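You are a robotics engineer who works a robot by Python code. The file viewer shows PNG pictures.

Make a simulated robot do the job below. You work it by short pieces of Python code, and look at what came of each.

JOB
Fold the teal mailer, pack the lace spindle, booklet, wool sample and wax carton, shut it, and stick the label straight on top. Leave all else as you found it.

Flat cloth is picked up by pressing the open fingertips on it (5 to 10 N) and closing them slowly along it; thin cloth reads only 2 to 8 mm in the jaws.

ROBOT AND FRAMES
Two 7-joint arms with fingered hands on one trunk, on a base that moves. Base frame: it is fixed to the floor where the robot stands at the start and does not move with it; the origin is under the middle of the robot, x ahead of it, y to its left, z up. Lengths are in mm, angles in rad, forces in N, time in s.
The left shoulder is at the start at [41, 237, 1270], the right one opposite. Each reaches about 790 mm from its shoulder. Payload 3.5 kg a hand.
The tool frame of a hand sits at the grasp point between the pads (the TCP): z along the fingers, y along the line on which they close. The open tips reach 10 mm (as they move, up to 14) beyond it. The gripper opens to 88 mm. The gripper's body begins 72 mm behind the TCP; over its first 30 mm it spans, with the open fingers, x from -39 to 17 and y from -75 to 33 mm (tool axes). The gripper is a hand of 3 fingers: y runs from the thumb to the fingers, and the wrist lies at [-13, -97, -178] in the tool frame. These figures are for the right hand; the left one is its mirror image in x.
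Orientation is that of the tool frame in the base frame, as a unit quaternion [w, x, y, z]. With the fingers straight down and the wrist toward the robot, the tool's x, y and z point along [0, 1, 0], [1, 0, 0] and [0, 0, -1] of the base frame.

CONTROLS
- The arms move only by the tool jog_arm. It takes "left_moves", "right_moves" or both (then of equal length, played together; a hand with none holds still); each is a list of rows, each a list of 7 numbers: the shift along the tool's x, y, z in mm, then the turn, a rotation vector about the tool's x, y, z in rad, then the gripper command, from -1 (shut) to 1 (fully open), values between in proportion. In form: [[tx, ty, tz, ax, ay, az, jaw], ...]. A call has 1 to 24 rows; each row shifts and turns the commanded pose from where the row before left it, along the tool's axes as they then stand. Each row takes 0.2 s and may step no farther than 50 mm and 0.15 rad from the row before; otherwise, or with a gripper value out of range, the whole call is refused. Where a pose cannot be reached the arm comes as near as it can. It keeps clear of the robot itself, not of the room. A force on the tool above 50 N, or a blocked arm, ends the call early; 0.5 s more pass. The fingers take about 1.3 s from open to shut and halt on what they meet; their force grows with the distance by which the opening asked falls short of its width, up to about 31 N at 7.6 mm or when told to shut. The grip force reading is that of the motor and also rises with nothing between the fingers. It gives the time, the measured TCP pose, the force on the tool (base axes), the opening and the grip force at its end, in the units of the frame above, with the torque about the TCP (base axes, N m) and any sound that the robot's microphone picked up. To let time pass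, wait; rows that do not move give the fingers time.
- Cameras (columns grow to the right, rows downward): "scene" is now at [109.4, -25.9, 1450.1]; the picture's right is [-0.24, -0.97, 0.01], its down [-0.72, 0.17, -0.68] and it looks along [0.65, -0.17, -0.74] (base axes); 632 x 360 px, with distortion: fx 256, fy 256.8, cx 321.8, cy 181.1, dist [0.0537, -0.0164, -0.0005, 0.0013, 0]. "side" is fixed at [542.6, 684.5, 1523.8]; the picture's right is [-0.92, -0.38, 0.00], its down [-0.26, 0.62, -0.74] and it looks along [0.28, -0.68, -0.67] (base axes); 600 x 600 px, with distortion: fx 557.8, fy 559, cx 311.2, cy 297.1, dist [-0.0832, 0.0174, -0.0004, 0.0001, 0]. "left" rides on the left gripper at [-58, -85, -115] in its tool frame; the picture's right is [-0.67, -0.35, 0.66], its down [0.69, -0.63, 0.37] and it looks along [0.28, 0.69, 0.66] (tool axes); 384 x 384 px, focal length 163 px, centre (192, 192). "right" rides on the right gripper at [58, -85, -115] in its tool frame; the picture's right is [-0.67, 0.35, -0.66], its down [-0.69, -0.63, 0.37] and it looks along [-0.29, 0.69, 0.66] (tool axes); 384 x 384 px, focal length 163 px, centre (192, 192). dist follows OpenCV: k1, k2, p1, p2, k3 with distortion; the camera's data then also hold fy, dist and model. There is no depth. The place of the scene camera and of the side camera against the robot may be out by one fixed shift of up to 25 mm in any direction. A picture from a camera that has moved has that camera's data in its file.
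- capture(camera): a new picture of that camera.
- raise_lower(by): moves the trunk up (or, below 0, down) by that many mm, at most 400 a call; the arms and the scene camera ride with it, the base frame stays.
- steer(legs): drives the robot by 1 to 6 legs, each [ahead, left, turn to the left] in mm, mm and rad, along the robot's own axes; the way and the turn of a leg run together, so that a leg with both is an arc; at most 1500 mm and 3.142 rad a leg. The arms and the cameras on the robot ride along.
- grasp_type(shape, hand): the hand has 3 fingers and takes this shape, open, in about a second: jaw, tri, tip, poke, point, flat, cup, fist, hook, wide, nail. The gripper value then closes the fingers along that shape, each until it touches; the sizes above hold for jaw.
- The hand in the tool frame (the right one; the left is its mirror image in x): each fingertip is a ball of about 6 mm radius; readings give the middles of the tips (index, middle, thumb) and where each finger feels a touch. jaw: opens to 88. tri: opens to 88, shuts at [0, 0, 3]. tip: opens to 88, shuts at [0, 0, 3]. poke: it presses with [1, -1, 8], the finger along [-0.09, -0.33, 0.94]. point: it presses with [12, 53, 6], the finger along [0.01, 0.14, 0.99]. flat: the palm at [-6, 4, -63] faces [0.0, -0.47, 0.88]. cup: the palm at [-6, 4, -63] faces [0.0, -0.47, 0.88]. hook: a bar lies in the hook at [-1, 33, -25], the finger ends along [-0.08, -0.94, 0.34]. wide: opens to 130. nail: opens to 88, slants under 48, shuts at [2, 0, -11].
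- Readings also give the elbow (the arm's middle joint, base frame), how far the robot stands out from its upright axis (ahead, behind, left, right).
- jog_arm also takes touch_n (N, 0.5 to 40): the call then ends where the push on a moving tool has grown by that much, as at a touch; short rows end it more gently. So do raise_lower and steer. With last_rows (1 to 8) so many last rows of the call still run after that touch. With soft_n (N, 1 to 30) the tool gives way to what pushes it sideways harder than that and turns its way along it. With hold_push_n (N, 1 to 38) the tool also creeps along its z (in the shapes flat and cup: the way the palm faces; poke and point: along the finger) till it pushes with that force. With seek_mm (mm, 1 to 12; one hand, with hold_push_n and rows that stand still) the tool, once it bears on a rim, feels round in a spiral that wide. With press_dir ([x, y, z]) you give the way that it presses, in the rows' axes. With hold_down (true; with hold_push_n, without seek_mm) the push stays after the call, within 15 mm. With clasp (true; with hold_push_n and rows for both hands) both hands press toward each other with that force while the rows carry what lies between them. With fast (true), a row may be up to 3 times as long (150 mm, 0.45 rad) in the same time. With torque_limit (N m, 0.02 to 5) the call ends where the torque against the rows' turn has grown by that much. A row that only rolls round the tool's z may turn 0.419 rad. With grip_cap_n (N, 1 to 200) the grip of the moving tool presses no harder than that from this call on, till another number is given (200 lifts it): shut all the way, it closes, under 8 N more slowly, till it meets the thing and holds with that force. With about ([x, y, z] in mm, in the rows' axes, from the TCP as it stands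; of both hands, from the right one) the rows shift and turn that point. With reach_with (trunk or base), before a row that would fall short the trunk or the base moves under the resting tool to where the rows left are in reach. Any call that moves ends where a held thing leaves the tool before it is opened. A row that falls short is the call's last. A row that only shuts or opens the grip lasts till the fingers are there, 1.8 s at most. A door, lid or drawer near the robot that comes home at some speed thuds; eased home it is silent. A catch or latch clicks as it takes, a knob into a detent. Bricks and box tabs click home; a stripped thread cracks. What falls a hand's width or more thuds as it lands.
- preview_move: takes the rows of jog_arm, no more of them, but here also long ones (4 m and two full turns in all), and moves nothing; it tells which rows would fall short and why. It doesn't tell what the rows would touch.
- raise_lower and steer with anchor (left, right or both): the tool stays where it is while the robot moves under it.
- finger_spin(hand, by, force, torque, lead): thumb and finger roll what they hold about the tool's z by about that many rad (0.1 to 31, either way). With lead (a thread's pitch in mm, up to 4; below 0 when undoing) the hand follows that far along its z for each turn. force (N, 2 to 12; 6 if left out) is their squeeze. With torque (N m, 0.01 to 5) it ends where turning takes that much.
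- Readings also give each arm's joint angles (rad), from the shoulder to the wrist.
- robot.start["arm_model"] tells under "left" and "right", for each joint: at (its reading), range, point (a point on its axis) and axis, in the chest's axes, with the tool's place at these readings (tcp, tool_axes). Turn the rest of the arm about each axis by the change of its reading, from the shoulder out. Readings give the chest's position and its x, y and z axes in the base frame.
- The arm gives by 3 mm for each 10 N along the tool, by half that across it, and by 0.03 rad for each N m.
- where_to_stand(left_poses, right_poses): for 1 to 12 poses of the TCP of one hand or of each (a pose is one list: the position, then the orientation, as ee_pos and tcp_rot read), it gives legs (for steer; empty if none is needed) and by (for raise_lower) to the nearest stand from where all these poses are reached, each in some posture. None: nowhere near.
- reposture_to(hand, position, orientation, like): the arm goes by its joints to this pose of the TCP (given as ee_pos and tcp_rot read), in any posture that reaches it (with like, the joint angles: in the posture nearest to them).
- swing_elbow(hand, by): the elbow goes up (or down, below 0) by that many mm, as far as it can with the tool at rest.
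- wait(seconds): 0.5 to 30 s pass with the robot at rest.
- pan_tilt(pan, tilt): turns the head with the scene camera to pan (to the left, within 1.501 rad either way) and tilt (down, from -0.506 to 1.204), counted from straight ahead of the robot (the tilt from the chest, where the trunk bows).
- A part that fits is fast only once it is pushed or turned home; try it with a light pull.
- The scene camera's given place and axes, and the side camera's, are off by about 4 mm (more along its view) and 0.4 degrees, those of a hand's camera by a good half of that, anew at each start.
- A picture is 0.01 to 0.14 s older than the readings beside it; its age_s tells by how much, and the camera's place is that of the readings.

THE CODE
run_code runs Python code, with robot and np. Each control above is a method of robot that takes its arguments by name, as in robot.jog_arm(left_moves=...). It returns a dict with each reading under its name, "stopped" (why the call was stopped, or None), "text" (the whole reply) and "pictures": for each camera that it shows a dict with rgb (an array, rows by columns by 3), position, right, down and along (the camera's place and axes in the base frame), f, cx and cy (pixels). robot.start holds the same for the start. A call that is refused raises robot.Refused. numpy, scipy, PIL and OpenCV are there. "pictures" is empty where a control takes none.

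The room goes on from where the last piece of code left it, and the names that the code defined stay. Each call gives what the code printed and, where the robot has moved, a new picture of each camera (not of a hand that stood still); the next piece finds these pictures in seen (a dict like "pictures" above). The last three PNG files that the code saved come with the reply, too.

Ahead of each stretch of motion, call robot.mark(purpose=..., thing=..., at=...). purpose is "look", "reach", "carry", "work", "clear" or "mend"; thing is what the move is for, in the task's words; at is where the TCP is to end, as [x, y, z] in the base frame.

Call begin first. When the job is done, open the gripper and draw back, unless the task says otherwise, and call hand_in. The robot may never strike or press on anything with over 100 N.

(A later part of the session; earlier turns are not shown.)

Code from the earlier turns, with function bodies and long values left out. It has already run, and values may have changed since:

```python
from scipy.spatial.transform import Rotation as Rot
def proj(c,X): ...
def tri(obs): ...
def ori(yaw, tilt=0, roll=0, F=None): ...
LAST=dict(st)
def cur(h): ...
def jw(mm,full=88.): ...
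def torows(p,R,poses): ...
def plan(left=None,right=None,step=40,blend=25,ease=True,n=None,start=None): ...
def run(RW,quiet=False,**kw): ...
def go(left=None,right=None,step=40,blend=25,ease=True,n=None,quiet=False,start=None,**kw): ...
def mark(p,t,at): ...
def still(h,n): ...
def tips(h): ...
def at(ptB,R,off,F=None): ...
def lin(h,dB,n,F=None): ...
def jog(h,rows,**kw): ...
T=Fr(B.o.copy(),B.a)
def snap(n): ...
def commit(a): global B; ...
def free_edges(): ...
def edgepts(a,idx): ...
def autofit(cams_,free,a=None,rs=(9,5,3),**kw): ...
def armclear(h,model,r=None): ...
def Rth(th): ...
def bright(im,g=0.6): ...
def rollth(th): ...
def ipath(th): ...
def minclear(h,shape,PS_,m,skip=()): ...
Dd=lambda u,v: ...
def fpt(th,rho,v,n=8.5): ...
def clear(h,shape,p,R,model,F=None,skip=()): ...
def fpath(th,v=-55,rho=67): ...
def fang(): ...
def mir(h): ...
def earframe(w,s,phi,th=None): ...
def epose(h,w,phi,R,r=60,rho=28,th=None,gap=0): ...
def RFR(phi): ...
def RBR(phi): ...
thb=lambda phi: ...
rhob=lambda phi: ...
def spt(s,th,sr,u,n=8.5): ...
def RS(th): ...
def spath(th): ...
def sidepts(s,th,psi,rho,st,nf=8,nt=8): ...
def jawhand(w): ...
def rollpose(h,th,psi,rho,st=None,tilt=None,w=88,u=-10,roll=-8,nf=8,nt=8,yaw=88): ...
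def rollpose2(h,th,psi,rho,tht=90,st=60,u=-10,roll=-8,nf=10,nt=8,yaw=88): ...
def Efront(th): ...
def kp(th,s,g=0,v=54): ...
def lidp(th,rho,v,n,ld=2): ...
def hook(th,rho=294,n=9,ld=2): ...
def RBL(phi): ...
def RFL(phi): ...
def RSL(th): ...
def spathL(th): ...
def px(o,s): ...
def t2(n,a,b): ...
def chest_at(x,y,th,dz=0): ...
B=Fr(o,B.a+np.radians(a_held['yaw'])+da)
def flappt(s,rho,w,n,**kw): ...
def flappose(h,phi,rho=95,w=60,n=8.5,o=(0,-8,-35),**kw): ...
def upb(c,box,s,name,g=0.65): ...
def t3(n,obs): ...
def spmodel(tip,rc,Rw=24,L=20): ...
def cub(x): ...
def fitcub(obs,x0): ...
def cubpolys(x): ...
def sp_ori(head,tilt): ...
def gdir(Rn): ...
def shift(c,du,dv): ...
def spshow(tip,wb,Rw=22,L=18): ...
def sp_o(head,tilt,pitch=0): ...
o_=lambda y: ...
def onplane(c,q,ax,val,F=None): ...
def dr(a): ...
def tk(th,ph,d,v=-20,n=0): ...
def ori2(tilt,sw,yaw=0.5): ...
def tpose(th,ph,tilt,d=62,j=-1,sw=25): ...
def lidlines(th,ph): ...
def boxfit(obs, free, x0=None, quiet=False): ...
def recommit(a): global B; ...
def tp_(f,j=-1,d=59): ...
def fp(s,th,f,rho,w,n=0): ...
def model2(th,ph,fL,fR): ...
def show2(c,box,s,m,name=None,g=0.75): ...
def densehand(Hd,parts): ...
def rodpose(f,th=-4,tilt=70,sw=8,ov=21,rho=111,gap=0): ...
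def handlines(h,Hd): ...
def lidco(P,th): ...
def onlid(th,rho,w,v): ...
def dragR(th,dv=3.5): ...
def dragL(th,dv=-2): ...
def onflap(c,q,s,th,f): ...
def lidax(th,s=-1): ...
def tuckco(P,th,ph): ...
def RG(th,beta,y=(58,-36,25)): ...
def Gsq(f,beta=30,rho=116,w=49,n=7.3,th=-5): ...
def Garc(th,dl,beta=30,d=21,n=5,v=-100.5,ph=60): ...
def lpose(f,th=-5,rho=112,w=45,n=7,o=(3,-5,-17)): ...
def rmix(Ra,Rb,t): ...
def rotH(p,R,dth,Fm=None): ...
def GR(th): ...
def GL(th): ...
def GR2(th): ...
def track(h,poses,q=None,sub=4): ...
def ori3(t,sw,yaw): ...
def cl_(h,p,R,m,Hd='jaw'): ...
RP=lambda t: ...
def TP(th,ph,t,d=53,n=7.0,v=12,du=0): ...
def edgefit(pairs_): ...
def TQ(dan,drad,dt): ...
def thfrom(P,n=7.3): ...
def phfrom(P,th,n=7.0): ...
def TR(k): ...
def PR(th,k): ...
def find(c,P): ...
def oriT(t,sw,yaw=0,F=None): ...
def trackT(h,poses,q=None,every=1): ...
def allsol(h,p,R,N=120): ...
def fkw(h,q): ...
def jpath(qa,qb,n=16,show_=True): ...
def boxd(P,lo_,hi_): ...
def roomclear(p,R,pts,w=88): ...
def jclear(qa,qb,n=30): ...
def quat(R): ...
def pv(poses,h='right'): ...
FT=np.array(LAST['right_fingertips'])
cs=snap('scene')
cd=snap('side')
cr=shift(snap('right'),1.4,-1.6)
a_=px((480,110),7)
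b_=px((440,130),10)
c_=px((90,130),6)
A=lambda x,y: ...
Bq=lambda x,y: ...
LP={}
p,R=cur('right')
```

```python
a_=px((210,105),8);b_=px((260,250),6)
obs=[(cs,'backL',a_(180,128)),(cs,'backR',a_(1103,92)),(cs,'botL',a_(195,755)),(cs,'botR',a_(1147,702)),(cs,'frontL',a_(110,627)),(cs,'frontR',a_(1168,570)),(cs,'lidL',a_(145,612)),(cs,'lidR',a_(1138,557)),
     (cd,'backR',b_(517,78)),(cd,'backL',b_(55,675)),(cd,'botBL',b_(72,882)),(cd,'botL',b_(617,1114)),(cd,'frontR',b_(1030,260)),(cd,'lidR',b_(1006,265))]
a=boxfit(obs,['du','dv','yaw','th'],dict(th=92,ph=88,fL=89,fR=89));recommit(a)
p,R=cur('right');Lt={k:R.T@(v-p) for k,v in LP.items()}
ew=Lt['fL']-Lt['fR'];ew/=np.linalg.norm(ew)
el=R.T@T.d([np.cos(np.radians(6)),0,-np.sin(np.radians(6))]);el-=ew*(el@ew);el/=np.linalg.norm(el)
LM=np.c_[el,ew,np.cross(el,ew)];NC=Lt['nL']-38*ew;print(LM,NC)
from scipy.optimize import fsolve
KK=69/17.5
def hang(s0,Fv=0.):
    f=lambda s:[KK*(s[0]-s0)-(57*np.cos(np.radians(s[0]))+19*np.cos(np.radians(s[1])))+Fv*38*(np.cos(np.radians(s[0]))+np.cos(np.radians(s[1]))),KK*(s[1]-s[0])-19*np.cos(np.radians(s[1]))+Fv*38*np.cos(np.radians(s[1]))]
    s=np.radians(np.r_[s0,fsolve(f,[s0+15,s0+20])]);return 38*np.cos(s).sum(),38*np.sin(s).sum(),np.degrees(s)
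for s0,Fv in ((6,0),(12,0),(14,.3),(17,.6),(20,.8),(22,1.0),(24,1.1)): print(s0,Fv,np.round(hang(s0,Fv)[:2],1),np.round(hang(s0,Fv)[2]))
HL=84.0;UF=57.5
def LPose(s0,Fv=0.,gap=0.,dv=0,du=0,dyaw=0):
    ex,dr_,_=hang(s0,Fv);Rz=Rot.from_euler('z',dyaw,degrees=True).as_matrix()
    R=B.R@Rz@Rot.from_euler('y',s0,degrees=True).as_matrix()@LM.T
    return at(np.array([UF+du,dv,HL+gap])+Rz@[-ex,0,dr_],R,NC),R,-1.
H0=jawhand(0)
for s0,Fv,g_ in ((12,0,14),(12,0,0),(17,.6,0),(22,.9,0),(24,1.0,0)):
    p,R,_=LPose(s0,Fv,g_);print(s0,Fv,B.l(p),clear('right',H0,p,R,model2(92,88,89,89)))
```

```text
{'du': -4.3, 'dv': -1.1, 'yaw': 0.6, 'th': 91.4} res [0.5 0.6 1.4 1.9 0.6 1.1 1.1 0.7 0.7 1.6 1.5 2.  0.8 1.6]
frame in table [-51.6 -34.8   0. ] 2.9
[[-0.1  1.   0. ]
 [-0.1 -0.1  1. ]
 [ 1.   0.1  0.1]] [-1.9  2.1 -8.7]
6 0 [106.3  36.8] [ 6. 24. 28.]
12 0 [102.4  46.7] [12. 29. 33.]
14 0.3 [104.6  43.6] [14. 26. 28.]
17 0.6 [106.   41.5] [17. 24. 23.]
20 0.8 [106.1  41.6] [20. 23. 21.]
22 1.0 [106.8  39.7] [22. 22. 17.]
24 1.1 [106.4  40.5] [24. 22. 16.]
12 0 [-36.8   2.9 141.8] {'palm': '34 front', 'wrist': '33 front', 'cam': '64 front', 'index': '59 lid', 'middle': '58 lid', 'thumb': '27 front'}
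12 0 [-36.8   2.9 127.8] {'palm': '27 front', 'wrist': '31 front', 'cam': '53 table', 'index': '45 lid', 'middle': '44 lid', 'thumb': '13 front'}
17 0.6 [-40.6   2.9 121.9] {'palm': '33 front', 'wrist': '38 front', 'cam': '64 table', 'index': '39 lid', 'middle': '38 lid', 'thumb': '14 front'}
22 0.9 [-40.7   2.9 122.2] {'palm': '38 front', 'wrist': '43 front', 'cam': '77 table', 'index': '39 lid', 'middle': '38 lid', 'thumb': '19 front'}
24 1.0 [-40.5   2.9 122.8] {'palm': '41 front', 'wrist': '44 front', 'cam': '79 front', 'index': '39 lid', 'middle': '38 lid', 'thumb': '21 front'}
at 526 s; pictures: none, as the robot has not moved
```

```python
hovR=LPose(12,0,14)
p,R=cur('right')
wr=[(T.w([-175,-420,160]),rmix(R,hovR[1],.5),-1.),(T.w([-120,-180,160]),hovR[1],-1.),hovR]
RBl=ori(-90,0,0)
waitL=(B.w([44,6,138]),RBl,jw(44))
pl,Rl=cur('left');print(B.l(pl),tips('left'))
wl=[(pl+B.d([7,0,45]),Rl,jw(80)),(B.w([80,28,138]),RBl,jw(56)),waitL]
RW,PS=plan(left=wl,right=wr,step=32,blend=40);print(len(RW['right']))
m=model2(91.5,88,89,89)
for (p_,R_,j),(pl_,Rl_,jl) in list(zip(PS['right'],PS['left']))[1::2]:
    far=p_+R_@(NC)+T.d([103,0,-47]);print(np.round(T.l(p_)),'far edge',np.round(T.l(far)),roomclear(p_,R_,None,0),'| L',B.l(pl_),clear('left',jawhand((jl+1)*44),pl_,Rl_,m)['index'])
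print(robot.preview_move(left_moves=RW['left'],right_moves=RW['right'])['text'].split('\n')[0])
print(pv(PS['right'][1::2]+[hovR,LPose(12,0,0),LPose(22,1.5,0),(LPose(22,1.5,0)[0]+B.d([-70,0,25]),LPose(22,1.5,0)[1],-1.)]))
```

```text
[96.9 32.3 67.7] [[ 89.4 -13.5  65.2]
 [104.8 -18.3  63.9]
 [ 99.2  82.1  66.5]]
19
[-182. -527.  138.] far edge [ -88. -530.   94.] {'table': 110, 'box': 332, 'disp': 63, 'lab': 60, 'wall': 134} | L [98.4 32.3 78. ] 1 back
[-178. -466.  151.] far edge [ -83. -469.  106.] {'table': 117, 'box': 279, 'disp': 102, 'lab': 104, 'wall': 196} | L [98.8 32.1 91.2] 3 lid
[-171. -404.  159.] far edge [ -76. -407.  115.] {'table': 120, 'box': 228, 'disp': 144, 'lab': 140, 'wall': 258} | L [ 97.2  31.5 103.8] 11 lid
[-157. -343.  160.] far edge [ -62. -346.  116.] {'table': 113, 'box': 173, 'disp': 180, 'lab': 184, 'wall': 319} | L [ 93.4  30.3 115.1] 21 lid
[-143. -281.  160.] far edge [ -48. -285.  116.] {'table': 106, 'box': 117, 'disp': 226, 'lab': 235, 'wall': 381} | L [ 87.2  27.9 124.1] 29 lid
[-129. -220.  160.] far edge [ -34. -223.  116.] {'table': 98, 'box': 70, 'disp': 277, 'lab': 287, 'wall': 442} | L [ 78.4  24.1 130.6] 36 lid
[-115. -159.  157.] far edge [ -20. -162.  113.] {'table': 89, 'box': 50, 'disp': 329, 'lab': 341, 'wall': 504} | L [ 67.7  19.2 134.9] 41 lid
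[-102.  -98.  150.] far edge [  -7. -101.  106.] {'table': 75, 'box': 37, 'disp': 383, 'lab': 395, 'wall': 565} | L [ 56.3  13.3 137.3] 43 lid
[-91. -44. 143.] far edge [  4. -48.  99.] {'table': 63, 'box': 27, 'disp': 430, 'lab': 445, 'wall': 618} | L [ 46.1   7.3 138. ] 44 lid
every row is in reach
every row is in reach
at 526 s; pictures: scene, side
```

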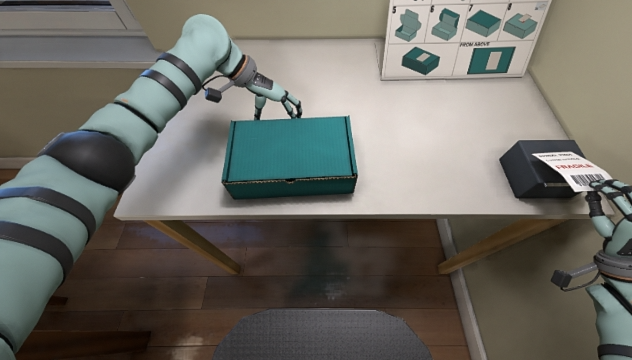

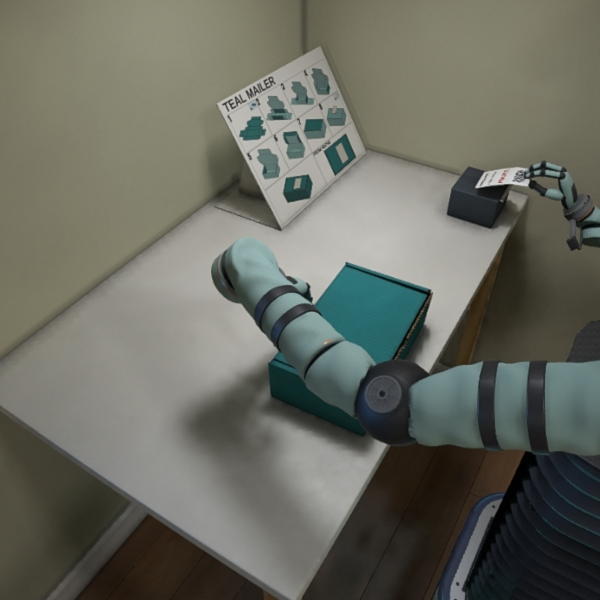

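```python
hovR=LPose(12,0,20)
wr=[(T.w([-178,-440,165]),rmix(R,hovR[1],.45),-1.),(T.w([-115,-150,172]),hovR[1],-1.),hovR]
wl=[(pl+B.d([12,0,22]),Rl,1.0),(pl+B.d([8,-2,55]),Rl,jw(76)),(B.w([78,26,142]),RBl,jw(56)),(B.w([46,6,142]),RBl,jw(44))]
RW,PS=plan(left=wl,right=wr,step=32,blend=30);print(len(RW['right']))
t_=robot.preview_move(left_moves=RW['left'],right_moves=RW['right'])['text'].split('\n')[0];print(t_);assert t_.startswith('every')
mark('carry','label',hovR[0])
r=run(RW)
print(B.l(hovR[0]),np.degrees(Rot.from_matrix(cur('right')[1]@hovR[1].T).as_rotvec()@B.R),tips('left'))
cs=snap('scene');cd=snap('side');cl=snap('left');cr=shift(snap('right'),1.4,-1.6)
upb(cs,(210,80,380,220),8,'a.png',0.8);upb(cl,(100,60,384,340),4,'b.png',0.8);upb(cr,(60,150,260,330),6,'c.png',0.6)
```

```text
19
every row is in reach
t 532.4 stopped None
  left B [ 45.4   7.3 141.3] F [-0.4 -0.2 -0.1] w 44.9 gf 0.1 elb [-158.2  285.9  258.5] q [ 66.  37. -39.  78. 117. -94. -16.]
  right B [-37.4   1.7 149.1] F [ 0.1 -0.3  0. ] w 4.8 gf 10.0 elb [-417.7 -240.8   59.5] q [ 15.  -4. -48.  91.  44.  56. -83.]
     right_touch [[4.5, 1.5, 0.8], [-9.8, 0.7, 1.6], [0.5, 0.4, 1.0]]
[-36.8   2.9 147.8] [-0.1 -0.  -0. ] [[ 40.  -20.4 137.1]
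 [ 54.3 -21.8 137. ]
 [ 46.   36.8 138. ]]
at 532 s; pictures: scene, right, left, side, a.png, b.png, c.png
```

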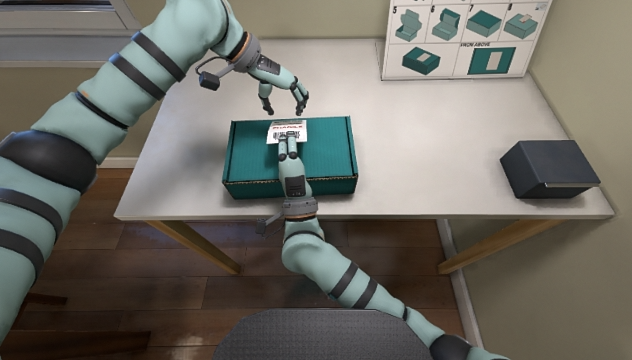

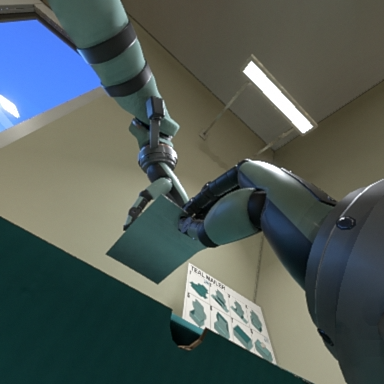

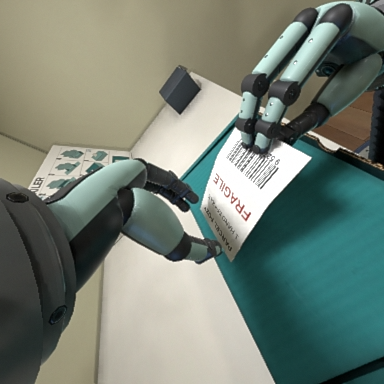

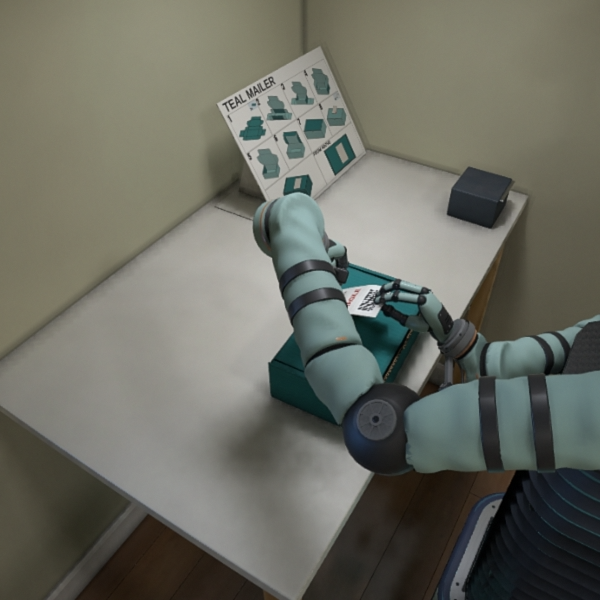

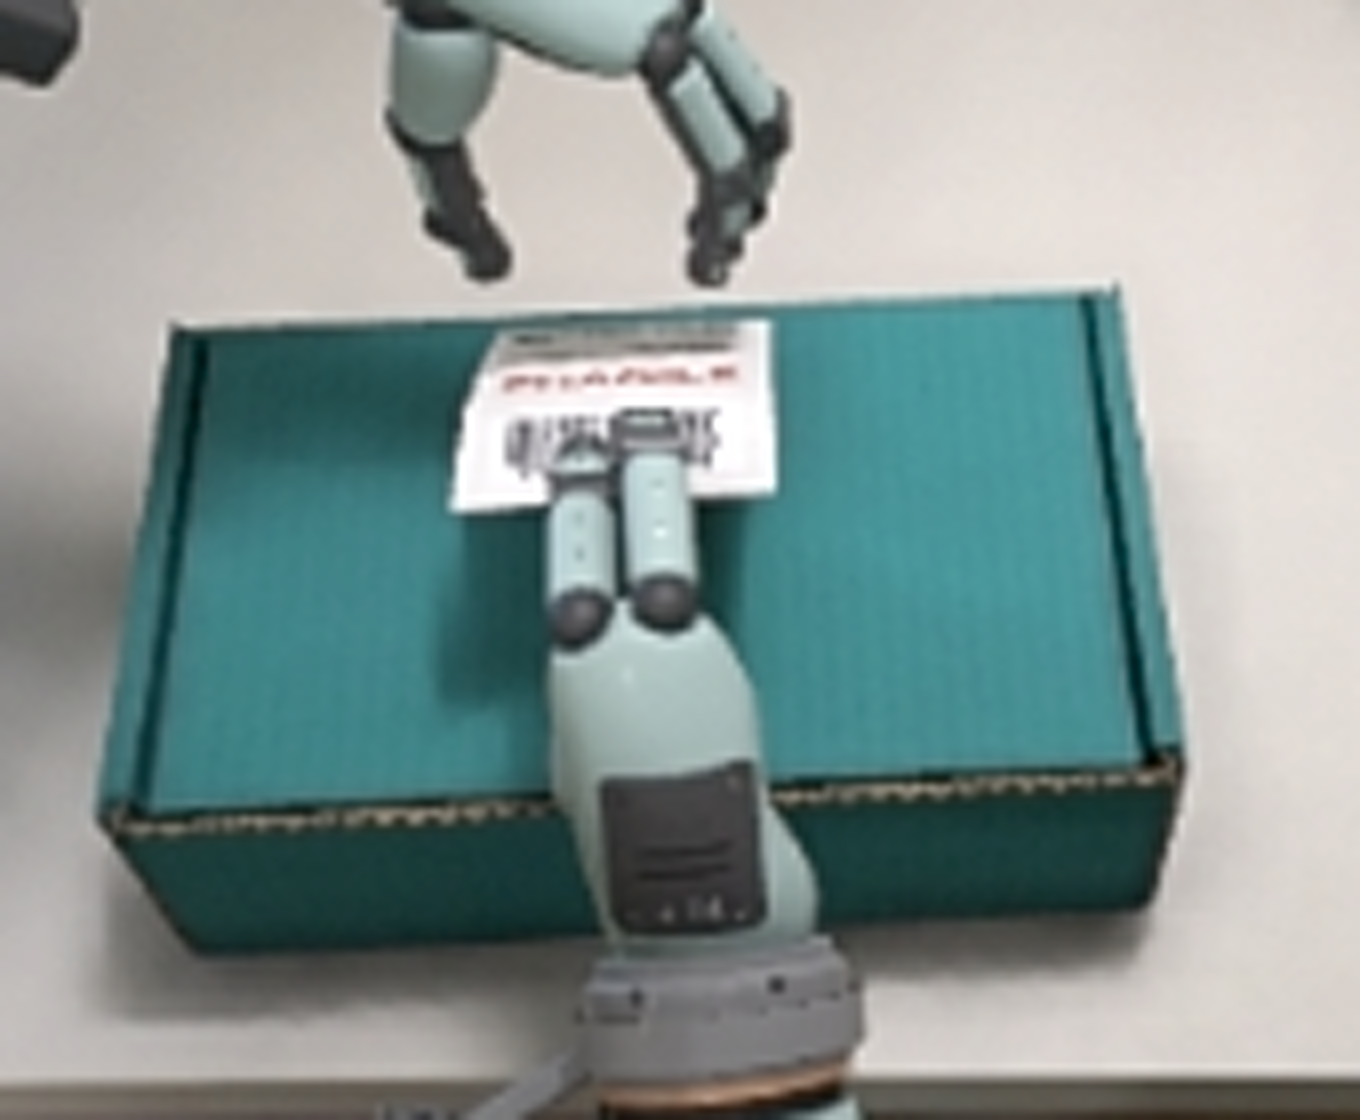

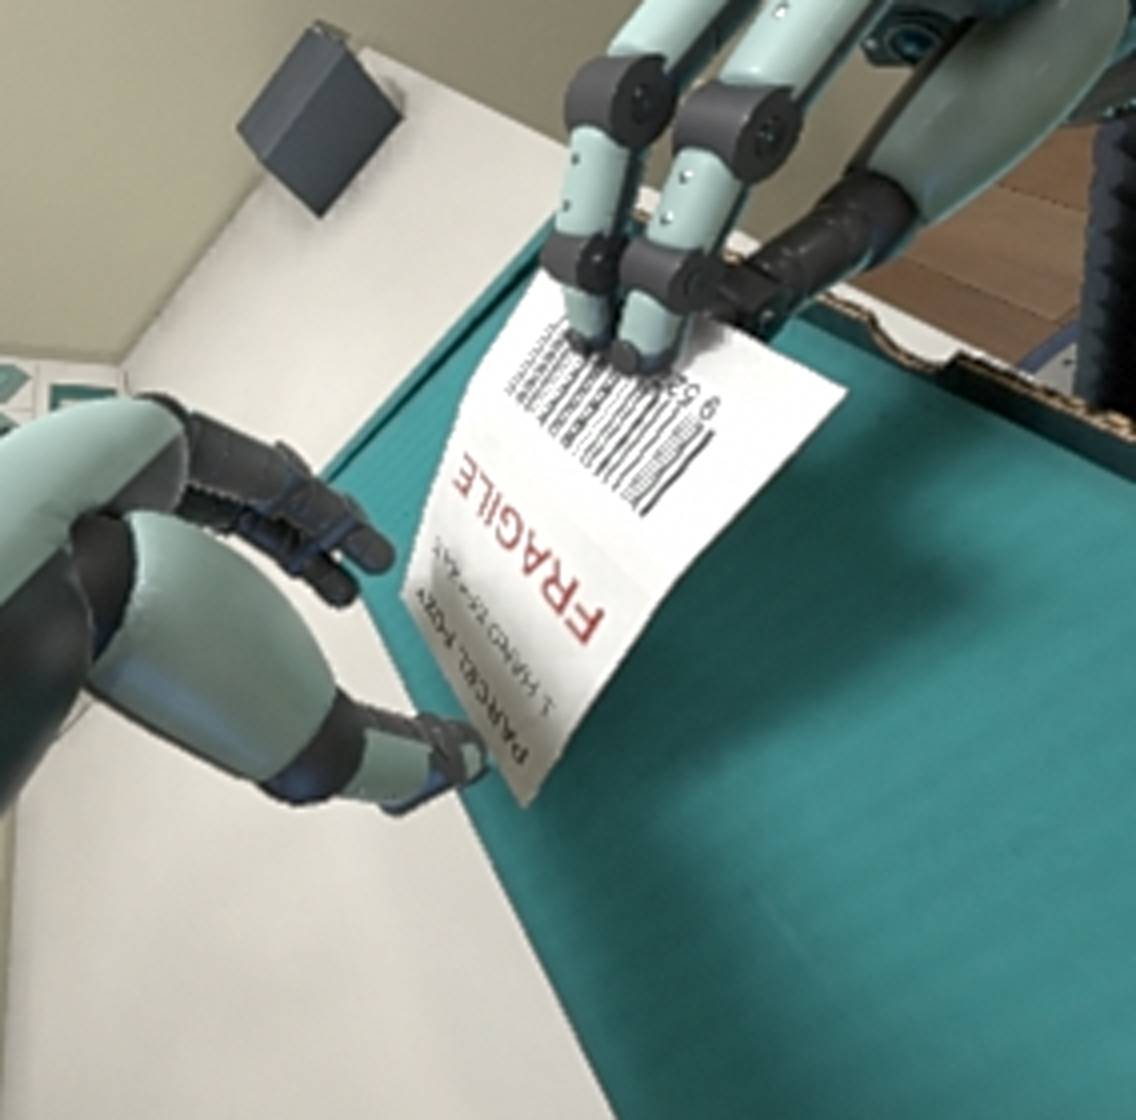

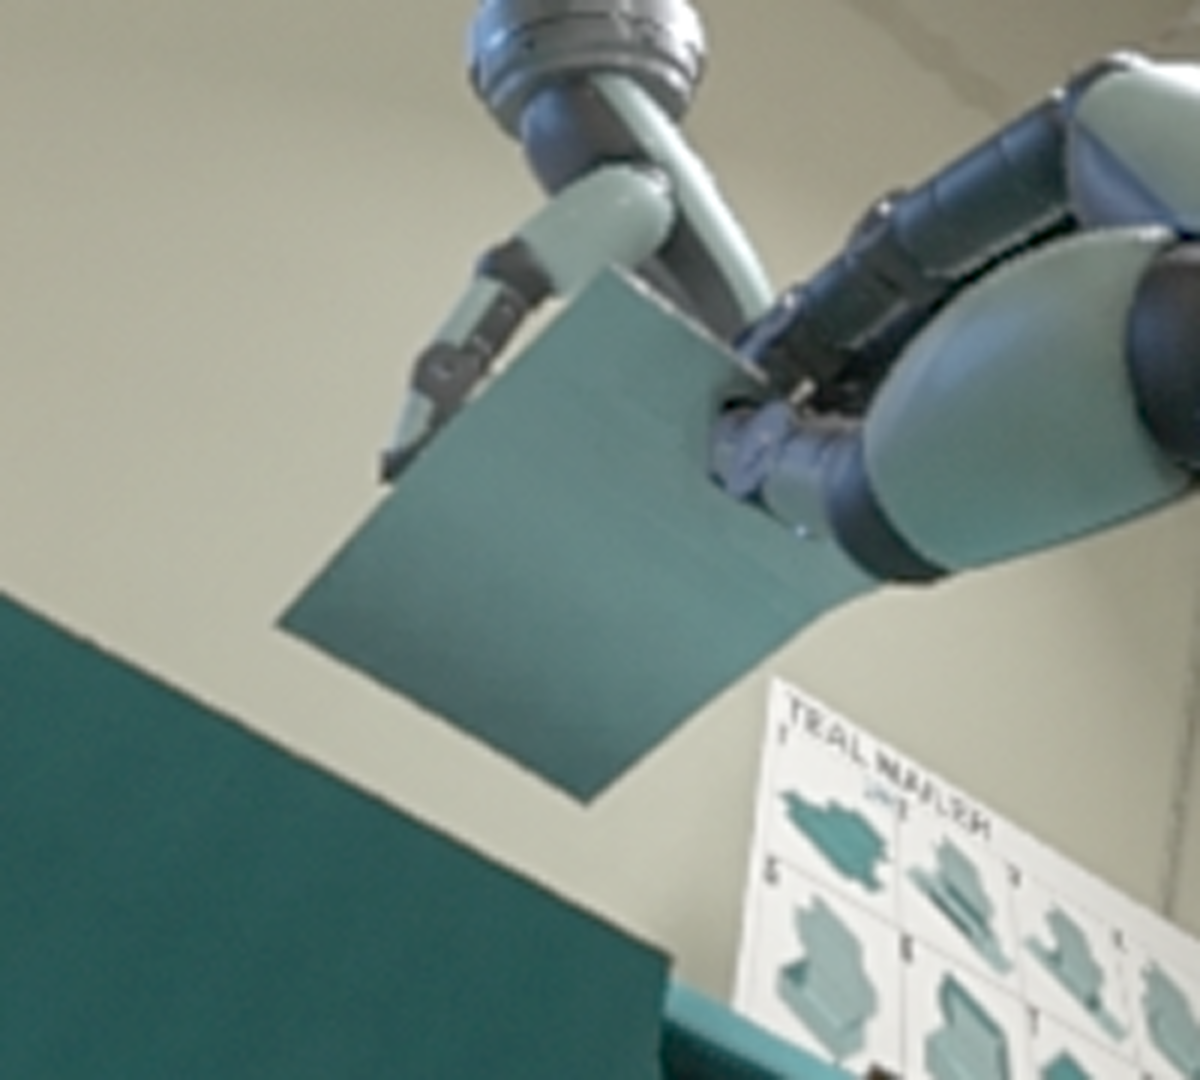

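```python
a_=px((210,80),8);b_=px((100,60),4);c_=px((60,150),6)
def tb(o):
    x=tri(o);x=x[0] if isinstance(x,tuple) else x;return B.l(x),[round(float(np.linalg.norm(proj(c,x)[0]-np.array(q))),1) for c,q in o]
O={'fL':[(cs,a_(499,332)),(cl,b_(526,807)),(cr,c_(275,626))],'fR':[(cs,a_(772,321)),(cl,b_(401,597)),(cr,c_(588,806))],'nL':[(cs,a_(450,514)),(cl,b_(847,389)),(cr,c_(610,262))],'hL':[(cs,a_(468,402)),(cl,b_(677,578))],'hR':[(cs,a_(775,392)),(cl,b_(466,390)),(cr,c_(825,610))]}
for k,o in O.items(): print(k,tb(o),tb(o[:2])[0],tb([o[0],o[-1]])[0] if len(o)>2 else '')
# directions of edges in the scene picture, on level planes
for nm,q1,q2,h_ in (('far edge',(499,332),(772,321),105),('near edge',(450,514),(776,494),152),('box back',(200,331),(1085,293),84),('front wall',(125,829),(1160,771),82)):
    P1=onplane(cs,a_(*q1),2,h_,F=B);P2=onplane(cs,a_(*q2),2,h_,F=B);d=P1-P2;print(nm,P1,P2,'yaw %.1f'%np.degrees(np.arctan2(-d[0],d[1])))
for nm,q1,q2,h_ in (('far edge L cam',(526,807),(401,597),105),('box back L cam',(615,1118),(365,600),84)):
    P1=onplane(cl,b_(*q1),2,h_,F=B);P2=onplane(cl,b_(*q2),2,h_,F=B);d=P1-P2;print(nm,P1,P2,'yaw %.1f'%np.degrees(np.arctan2(-d[0],d[1])))
```

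```text
fL (array([ 53.8,  38.6, 104.1]), [1.2, 1.9, 1.3]) [ 50.3  39.3 109.9] [ 57.1  39.1 103.5]
fR (array([ 55.5, -36.3, 103.7]), [0.6, 1.1, 1.0]) [ 54.2 -36.  105.8] [ 57.7 -36.3 103.1]
nL (array([-46.2,  37.9, 153.2]), [0.9, 3.5, 2.3]) [-47.2  38.3 156. ] [-44.8  38.7 152.1]
hL (array([-10. ,  38.6, 149.7]), [0.8, 2.6]) [-10.   38.6 149.7] 
hR (array([ -5.7, -37.3, 143.9]), [0.6, 1.4, 1.0]) [ -6.5 -37.  145.4] [ -4.  -37.5 143.5]
far edge [ 55.9  39.9 105. ] [ 56.  -36.2 105. ] yaw 0.1
near edge [-44.6  39.8 152. ] [-42.8 -36.9 152. ] yaw 1.4
box back [ 80.3 130.7  84. ] [  81.5 -128.7   84. ] yaw 0.3
front wall [-84.8 132.3  82. ] [ -82.5 -131.6   82. ] yaw 0.5
far edge L cam [ 51.7  38.3 105. ] [ 53.8 -35.9 105. ] yaw 1.6
box back L cam [77.9 92.3 84. ] [ 76.7 -64.9  84. ] yaw -0.5
at 532 s; pictures: none, as the robot has not moved
```

```python
for Fv in (1.2,1.5,1.8): print(Fv,np.round(hang(22,Fv)[:2],1),np.round(hang(22,Fv)[2]))
kw=dict(du=0.4,dv=-1.7,dyaw=-0.4)
seq=[(12,0,15),(12,0,8),(12,0,3),(12.3,0.05,1.3),(15,0.5,1.3),(18,0.95,1.3),(20.5,1.35,1.3),(22,1.62,1.3),(22,1.7,1.3)]
PS={'right':[LPose(s0,Fv,g_,**kw) for s0,Fv,g_ in seq]}
for (p_,R_,j) in PS['right']: print(B.l(p_),clear('right',H0,p_,R_,model2(91.5,88,89,89))['thumb'])
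RW={'right':torows(*cur('right'),PS['right'])}
mark('carry','label',PS['right'][-1][0])
r=run(RW,touch_n=5)
cs=snap('scene');cd=snap('side');cl=snap('left');cr=shift(snap('right'),1.4,-1.6)
upb(cs,(210,80,380,220),8,'a.png',0.8);upb(cl,(100,60,384,340),4,'b.png',0.8);upb(cr,(60,150,260,330),6,'c.png',0.6)
```

```text
1.2 [108.6  33.7] [22. 18. 12.]
1.5 [110.3  24.2] [22. 12.  3.]
1.8 [110.8  14.8] [22.  7. -6.]
[-36.4   1.8 142.8] 28 front
[-36.4   1.8 135.8] 21 front
[-36.4   1.8 130.8] 16 front
[-36.8   1.8 128.6] 14 front
[-40.3   1.9 122.5] 12 front
[-43.1   1.9 115.1] 9 front
[-44.8   1.9 107.3] 3 front
[-45.2   1.9 101.4] -1 front
[-45.3   1.9  98.9] -4 front
t 535.2 stopped None
  ( left F [0.1 0.3 0.3] hold None elb h 260 )
  right B [-46.    2.   98.7] F [ 1.1  0.  -0.8] w 4.8 gf 9.9 elb [-413.  -255.9   56.7] q [ 16.  -1. -53.  91.  57.  61. -92.]
     right_touch [[3.4, 1.4, 1.1], [-10.1, 0.9, 0.9], [0.4, -0.1, 1.0]]
at 535 s; pictures: scene, right, side, a.png, b.png, c.png
```

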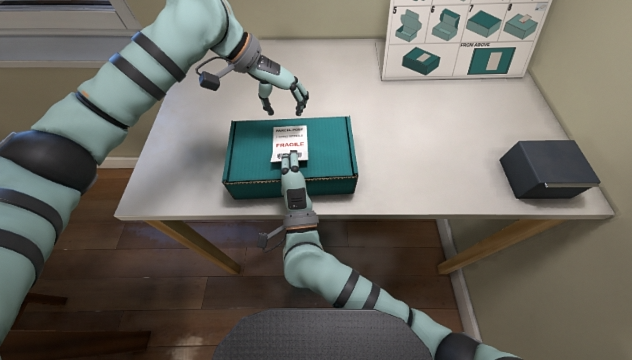

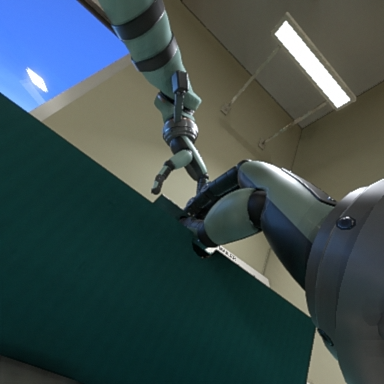

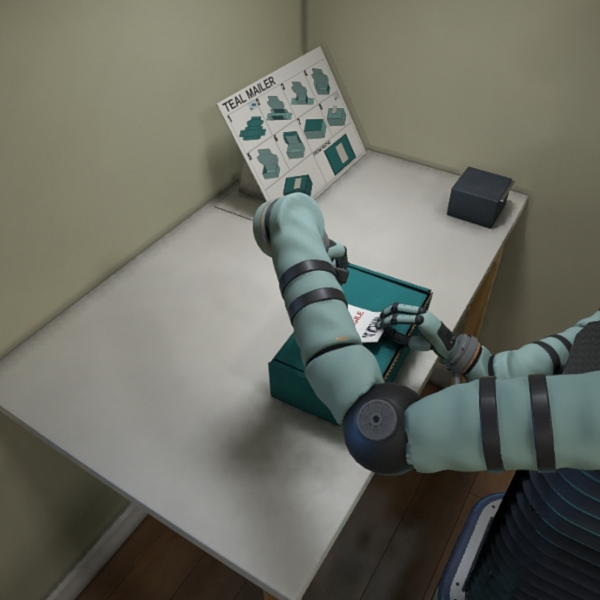

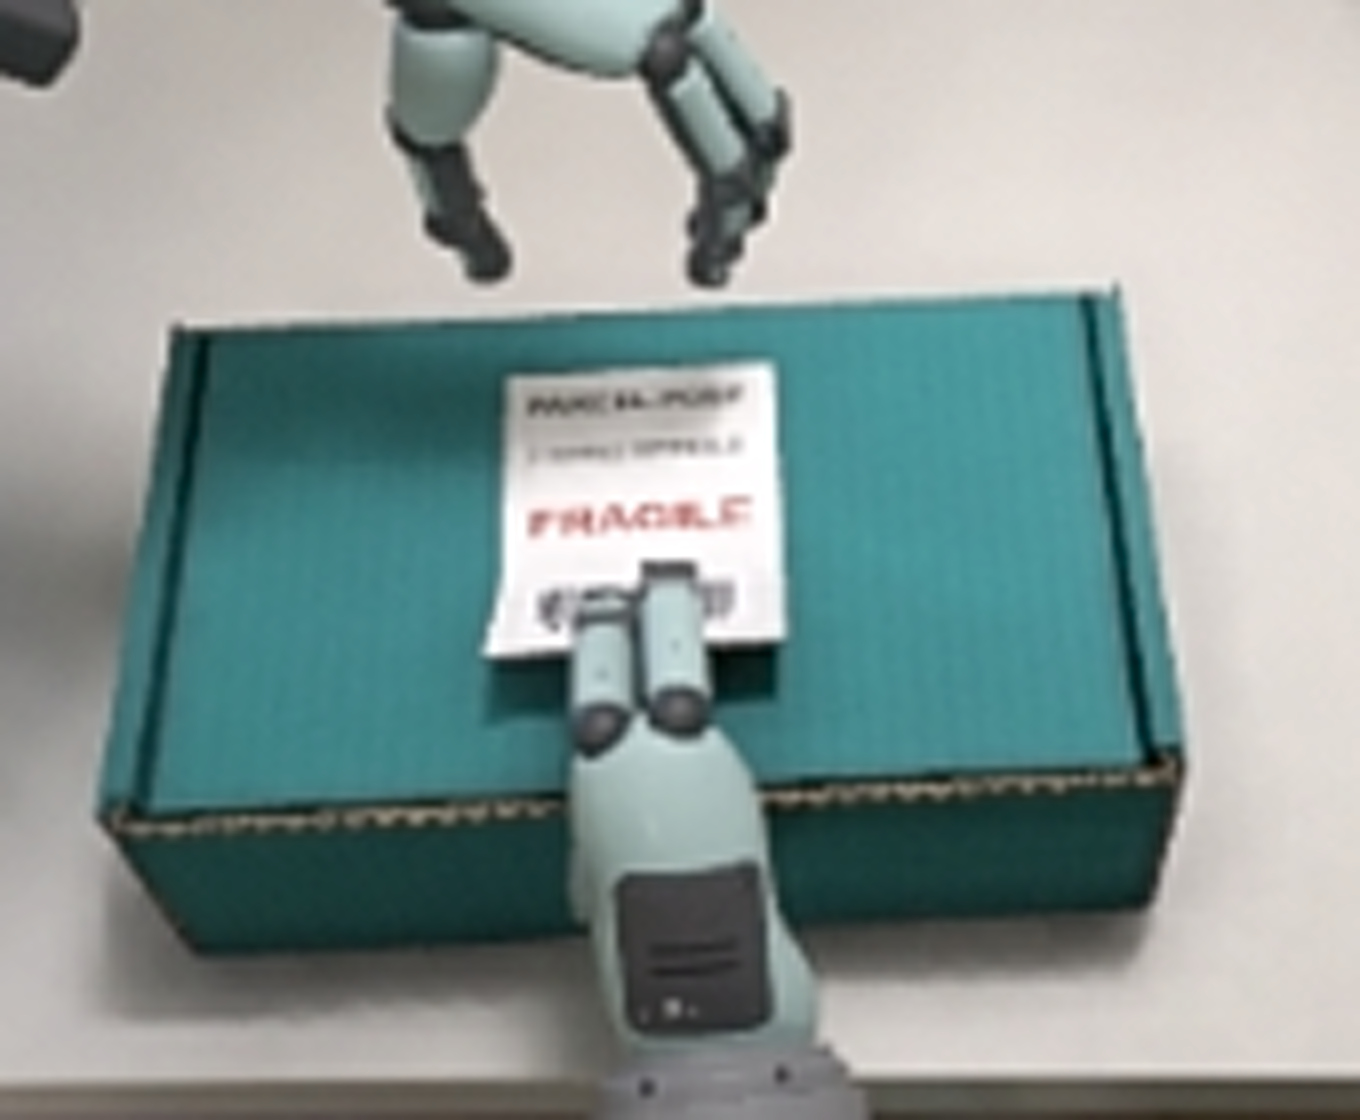

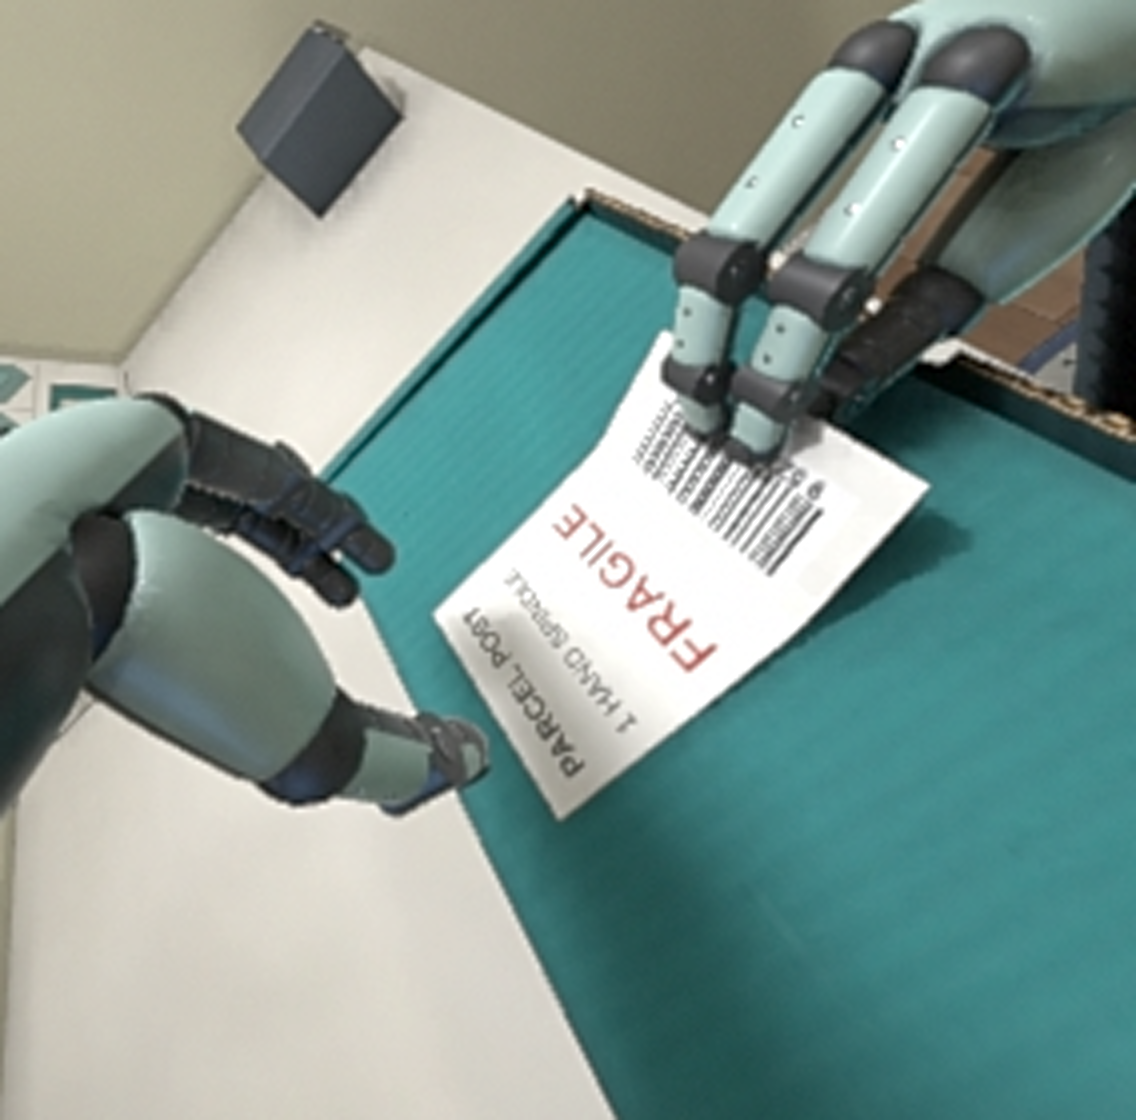

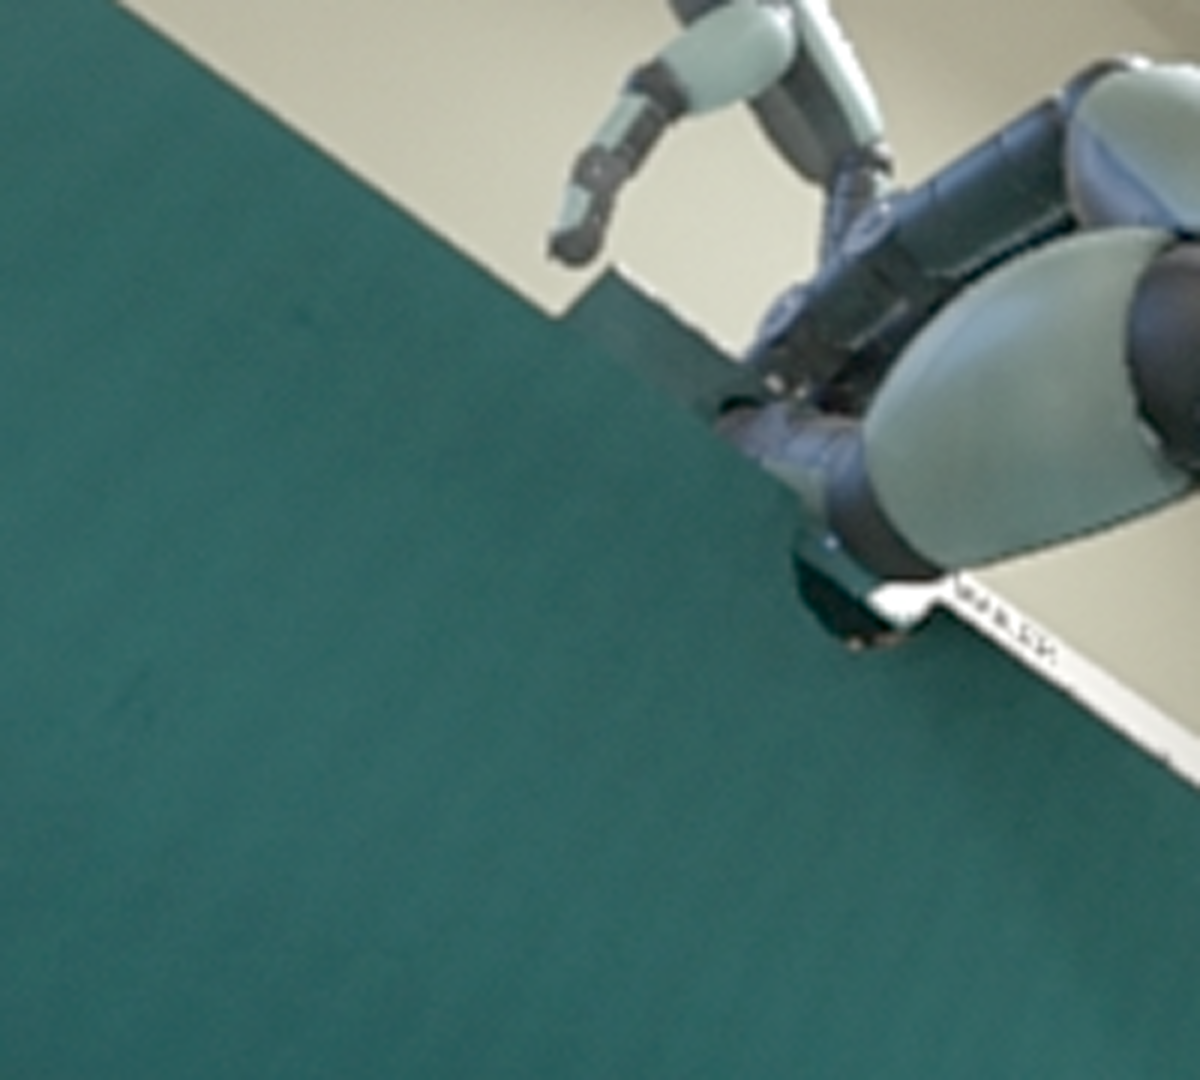

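```python
a_=px((210,80),8)
P1=onplane(cs,a_(505,377),2,84,F=B);P2=onplane(cs,a_(775,361),2,84,F=B);d=P1-P2;print(P1,P2,'yaw %.1f'%np.degrees(np.arctan2(-d[0],d[1])))
mark('work','label',B.w([38,0,94]))
r=go(left=[(B.w([38,0,104]),RBl,jw(44))],step=14)
r=jog('left',lin('left',[0,0,-18],9),touch_n=8)
print(tips('left'))
cs=snap('scene');cl=snap('left')
upb(cs,(210,80,380,220),8,'a.png',0.8);upb(cl,(100,60,384,340),4,'b.png',0.8)
```

```text
[58.7 42.1 84. ] [ 60.7 -36.   84. ] yaw 1.4
t 536.4 stopped None
  left B [ 39.7  -0.6 103.9] F [-0.1  0.4 -0.3] w 44.9 gf 0.1 elb [-167.8  279.2  238.8] q [ 62.  34. -40.  78. 112. -90. -19.]
  ( right F [-0.5  0.4 -0.5] hold None elb h 57 )
t 538.8 stopped stopped in row 9 (left hand): the force on the tool changed by as much as was asked; the commanded pose now lies on the row's line, as far along as the tool got
  left B [39.  -2.4 94. ] F [ 0.3 -1.7  3.3] w 43.6 gf 0.0 elb [-172.   276.7  230.3] q [ 61.  34. -40.  77. 111. -89. -20.]
     left_touch [None, [12.1, 27.5, 10.1], None]
  ( right F [0.3 0.5 0.2] hold None elb h 57 )
[[ 33.9 -30.1  89.9]
 [ 47.9 -30.7  89.9]
 [ 39.3  27.2  90.6]]
at 539 s; pictures: scene, left, side, a.png, b.png
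```

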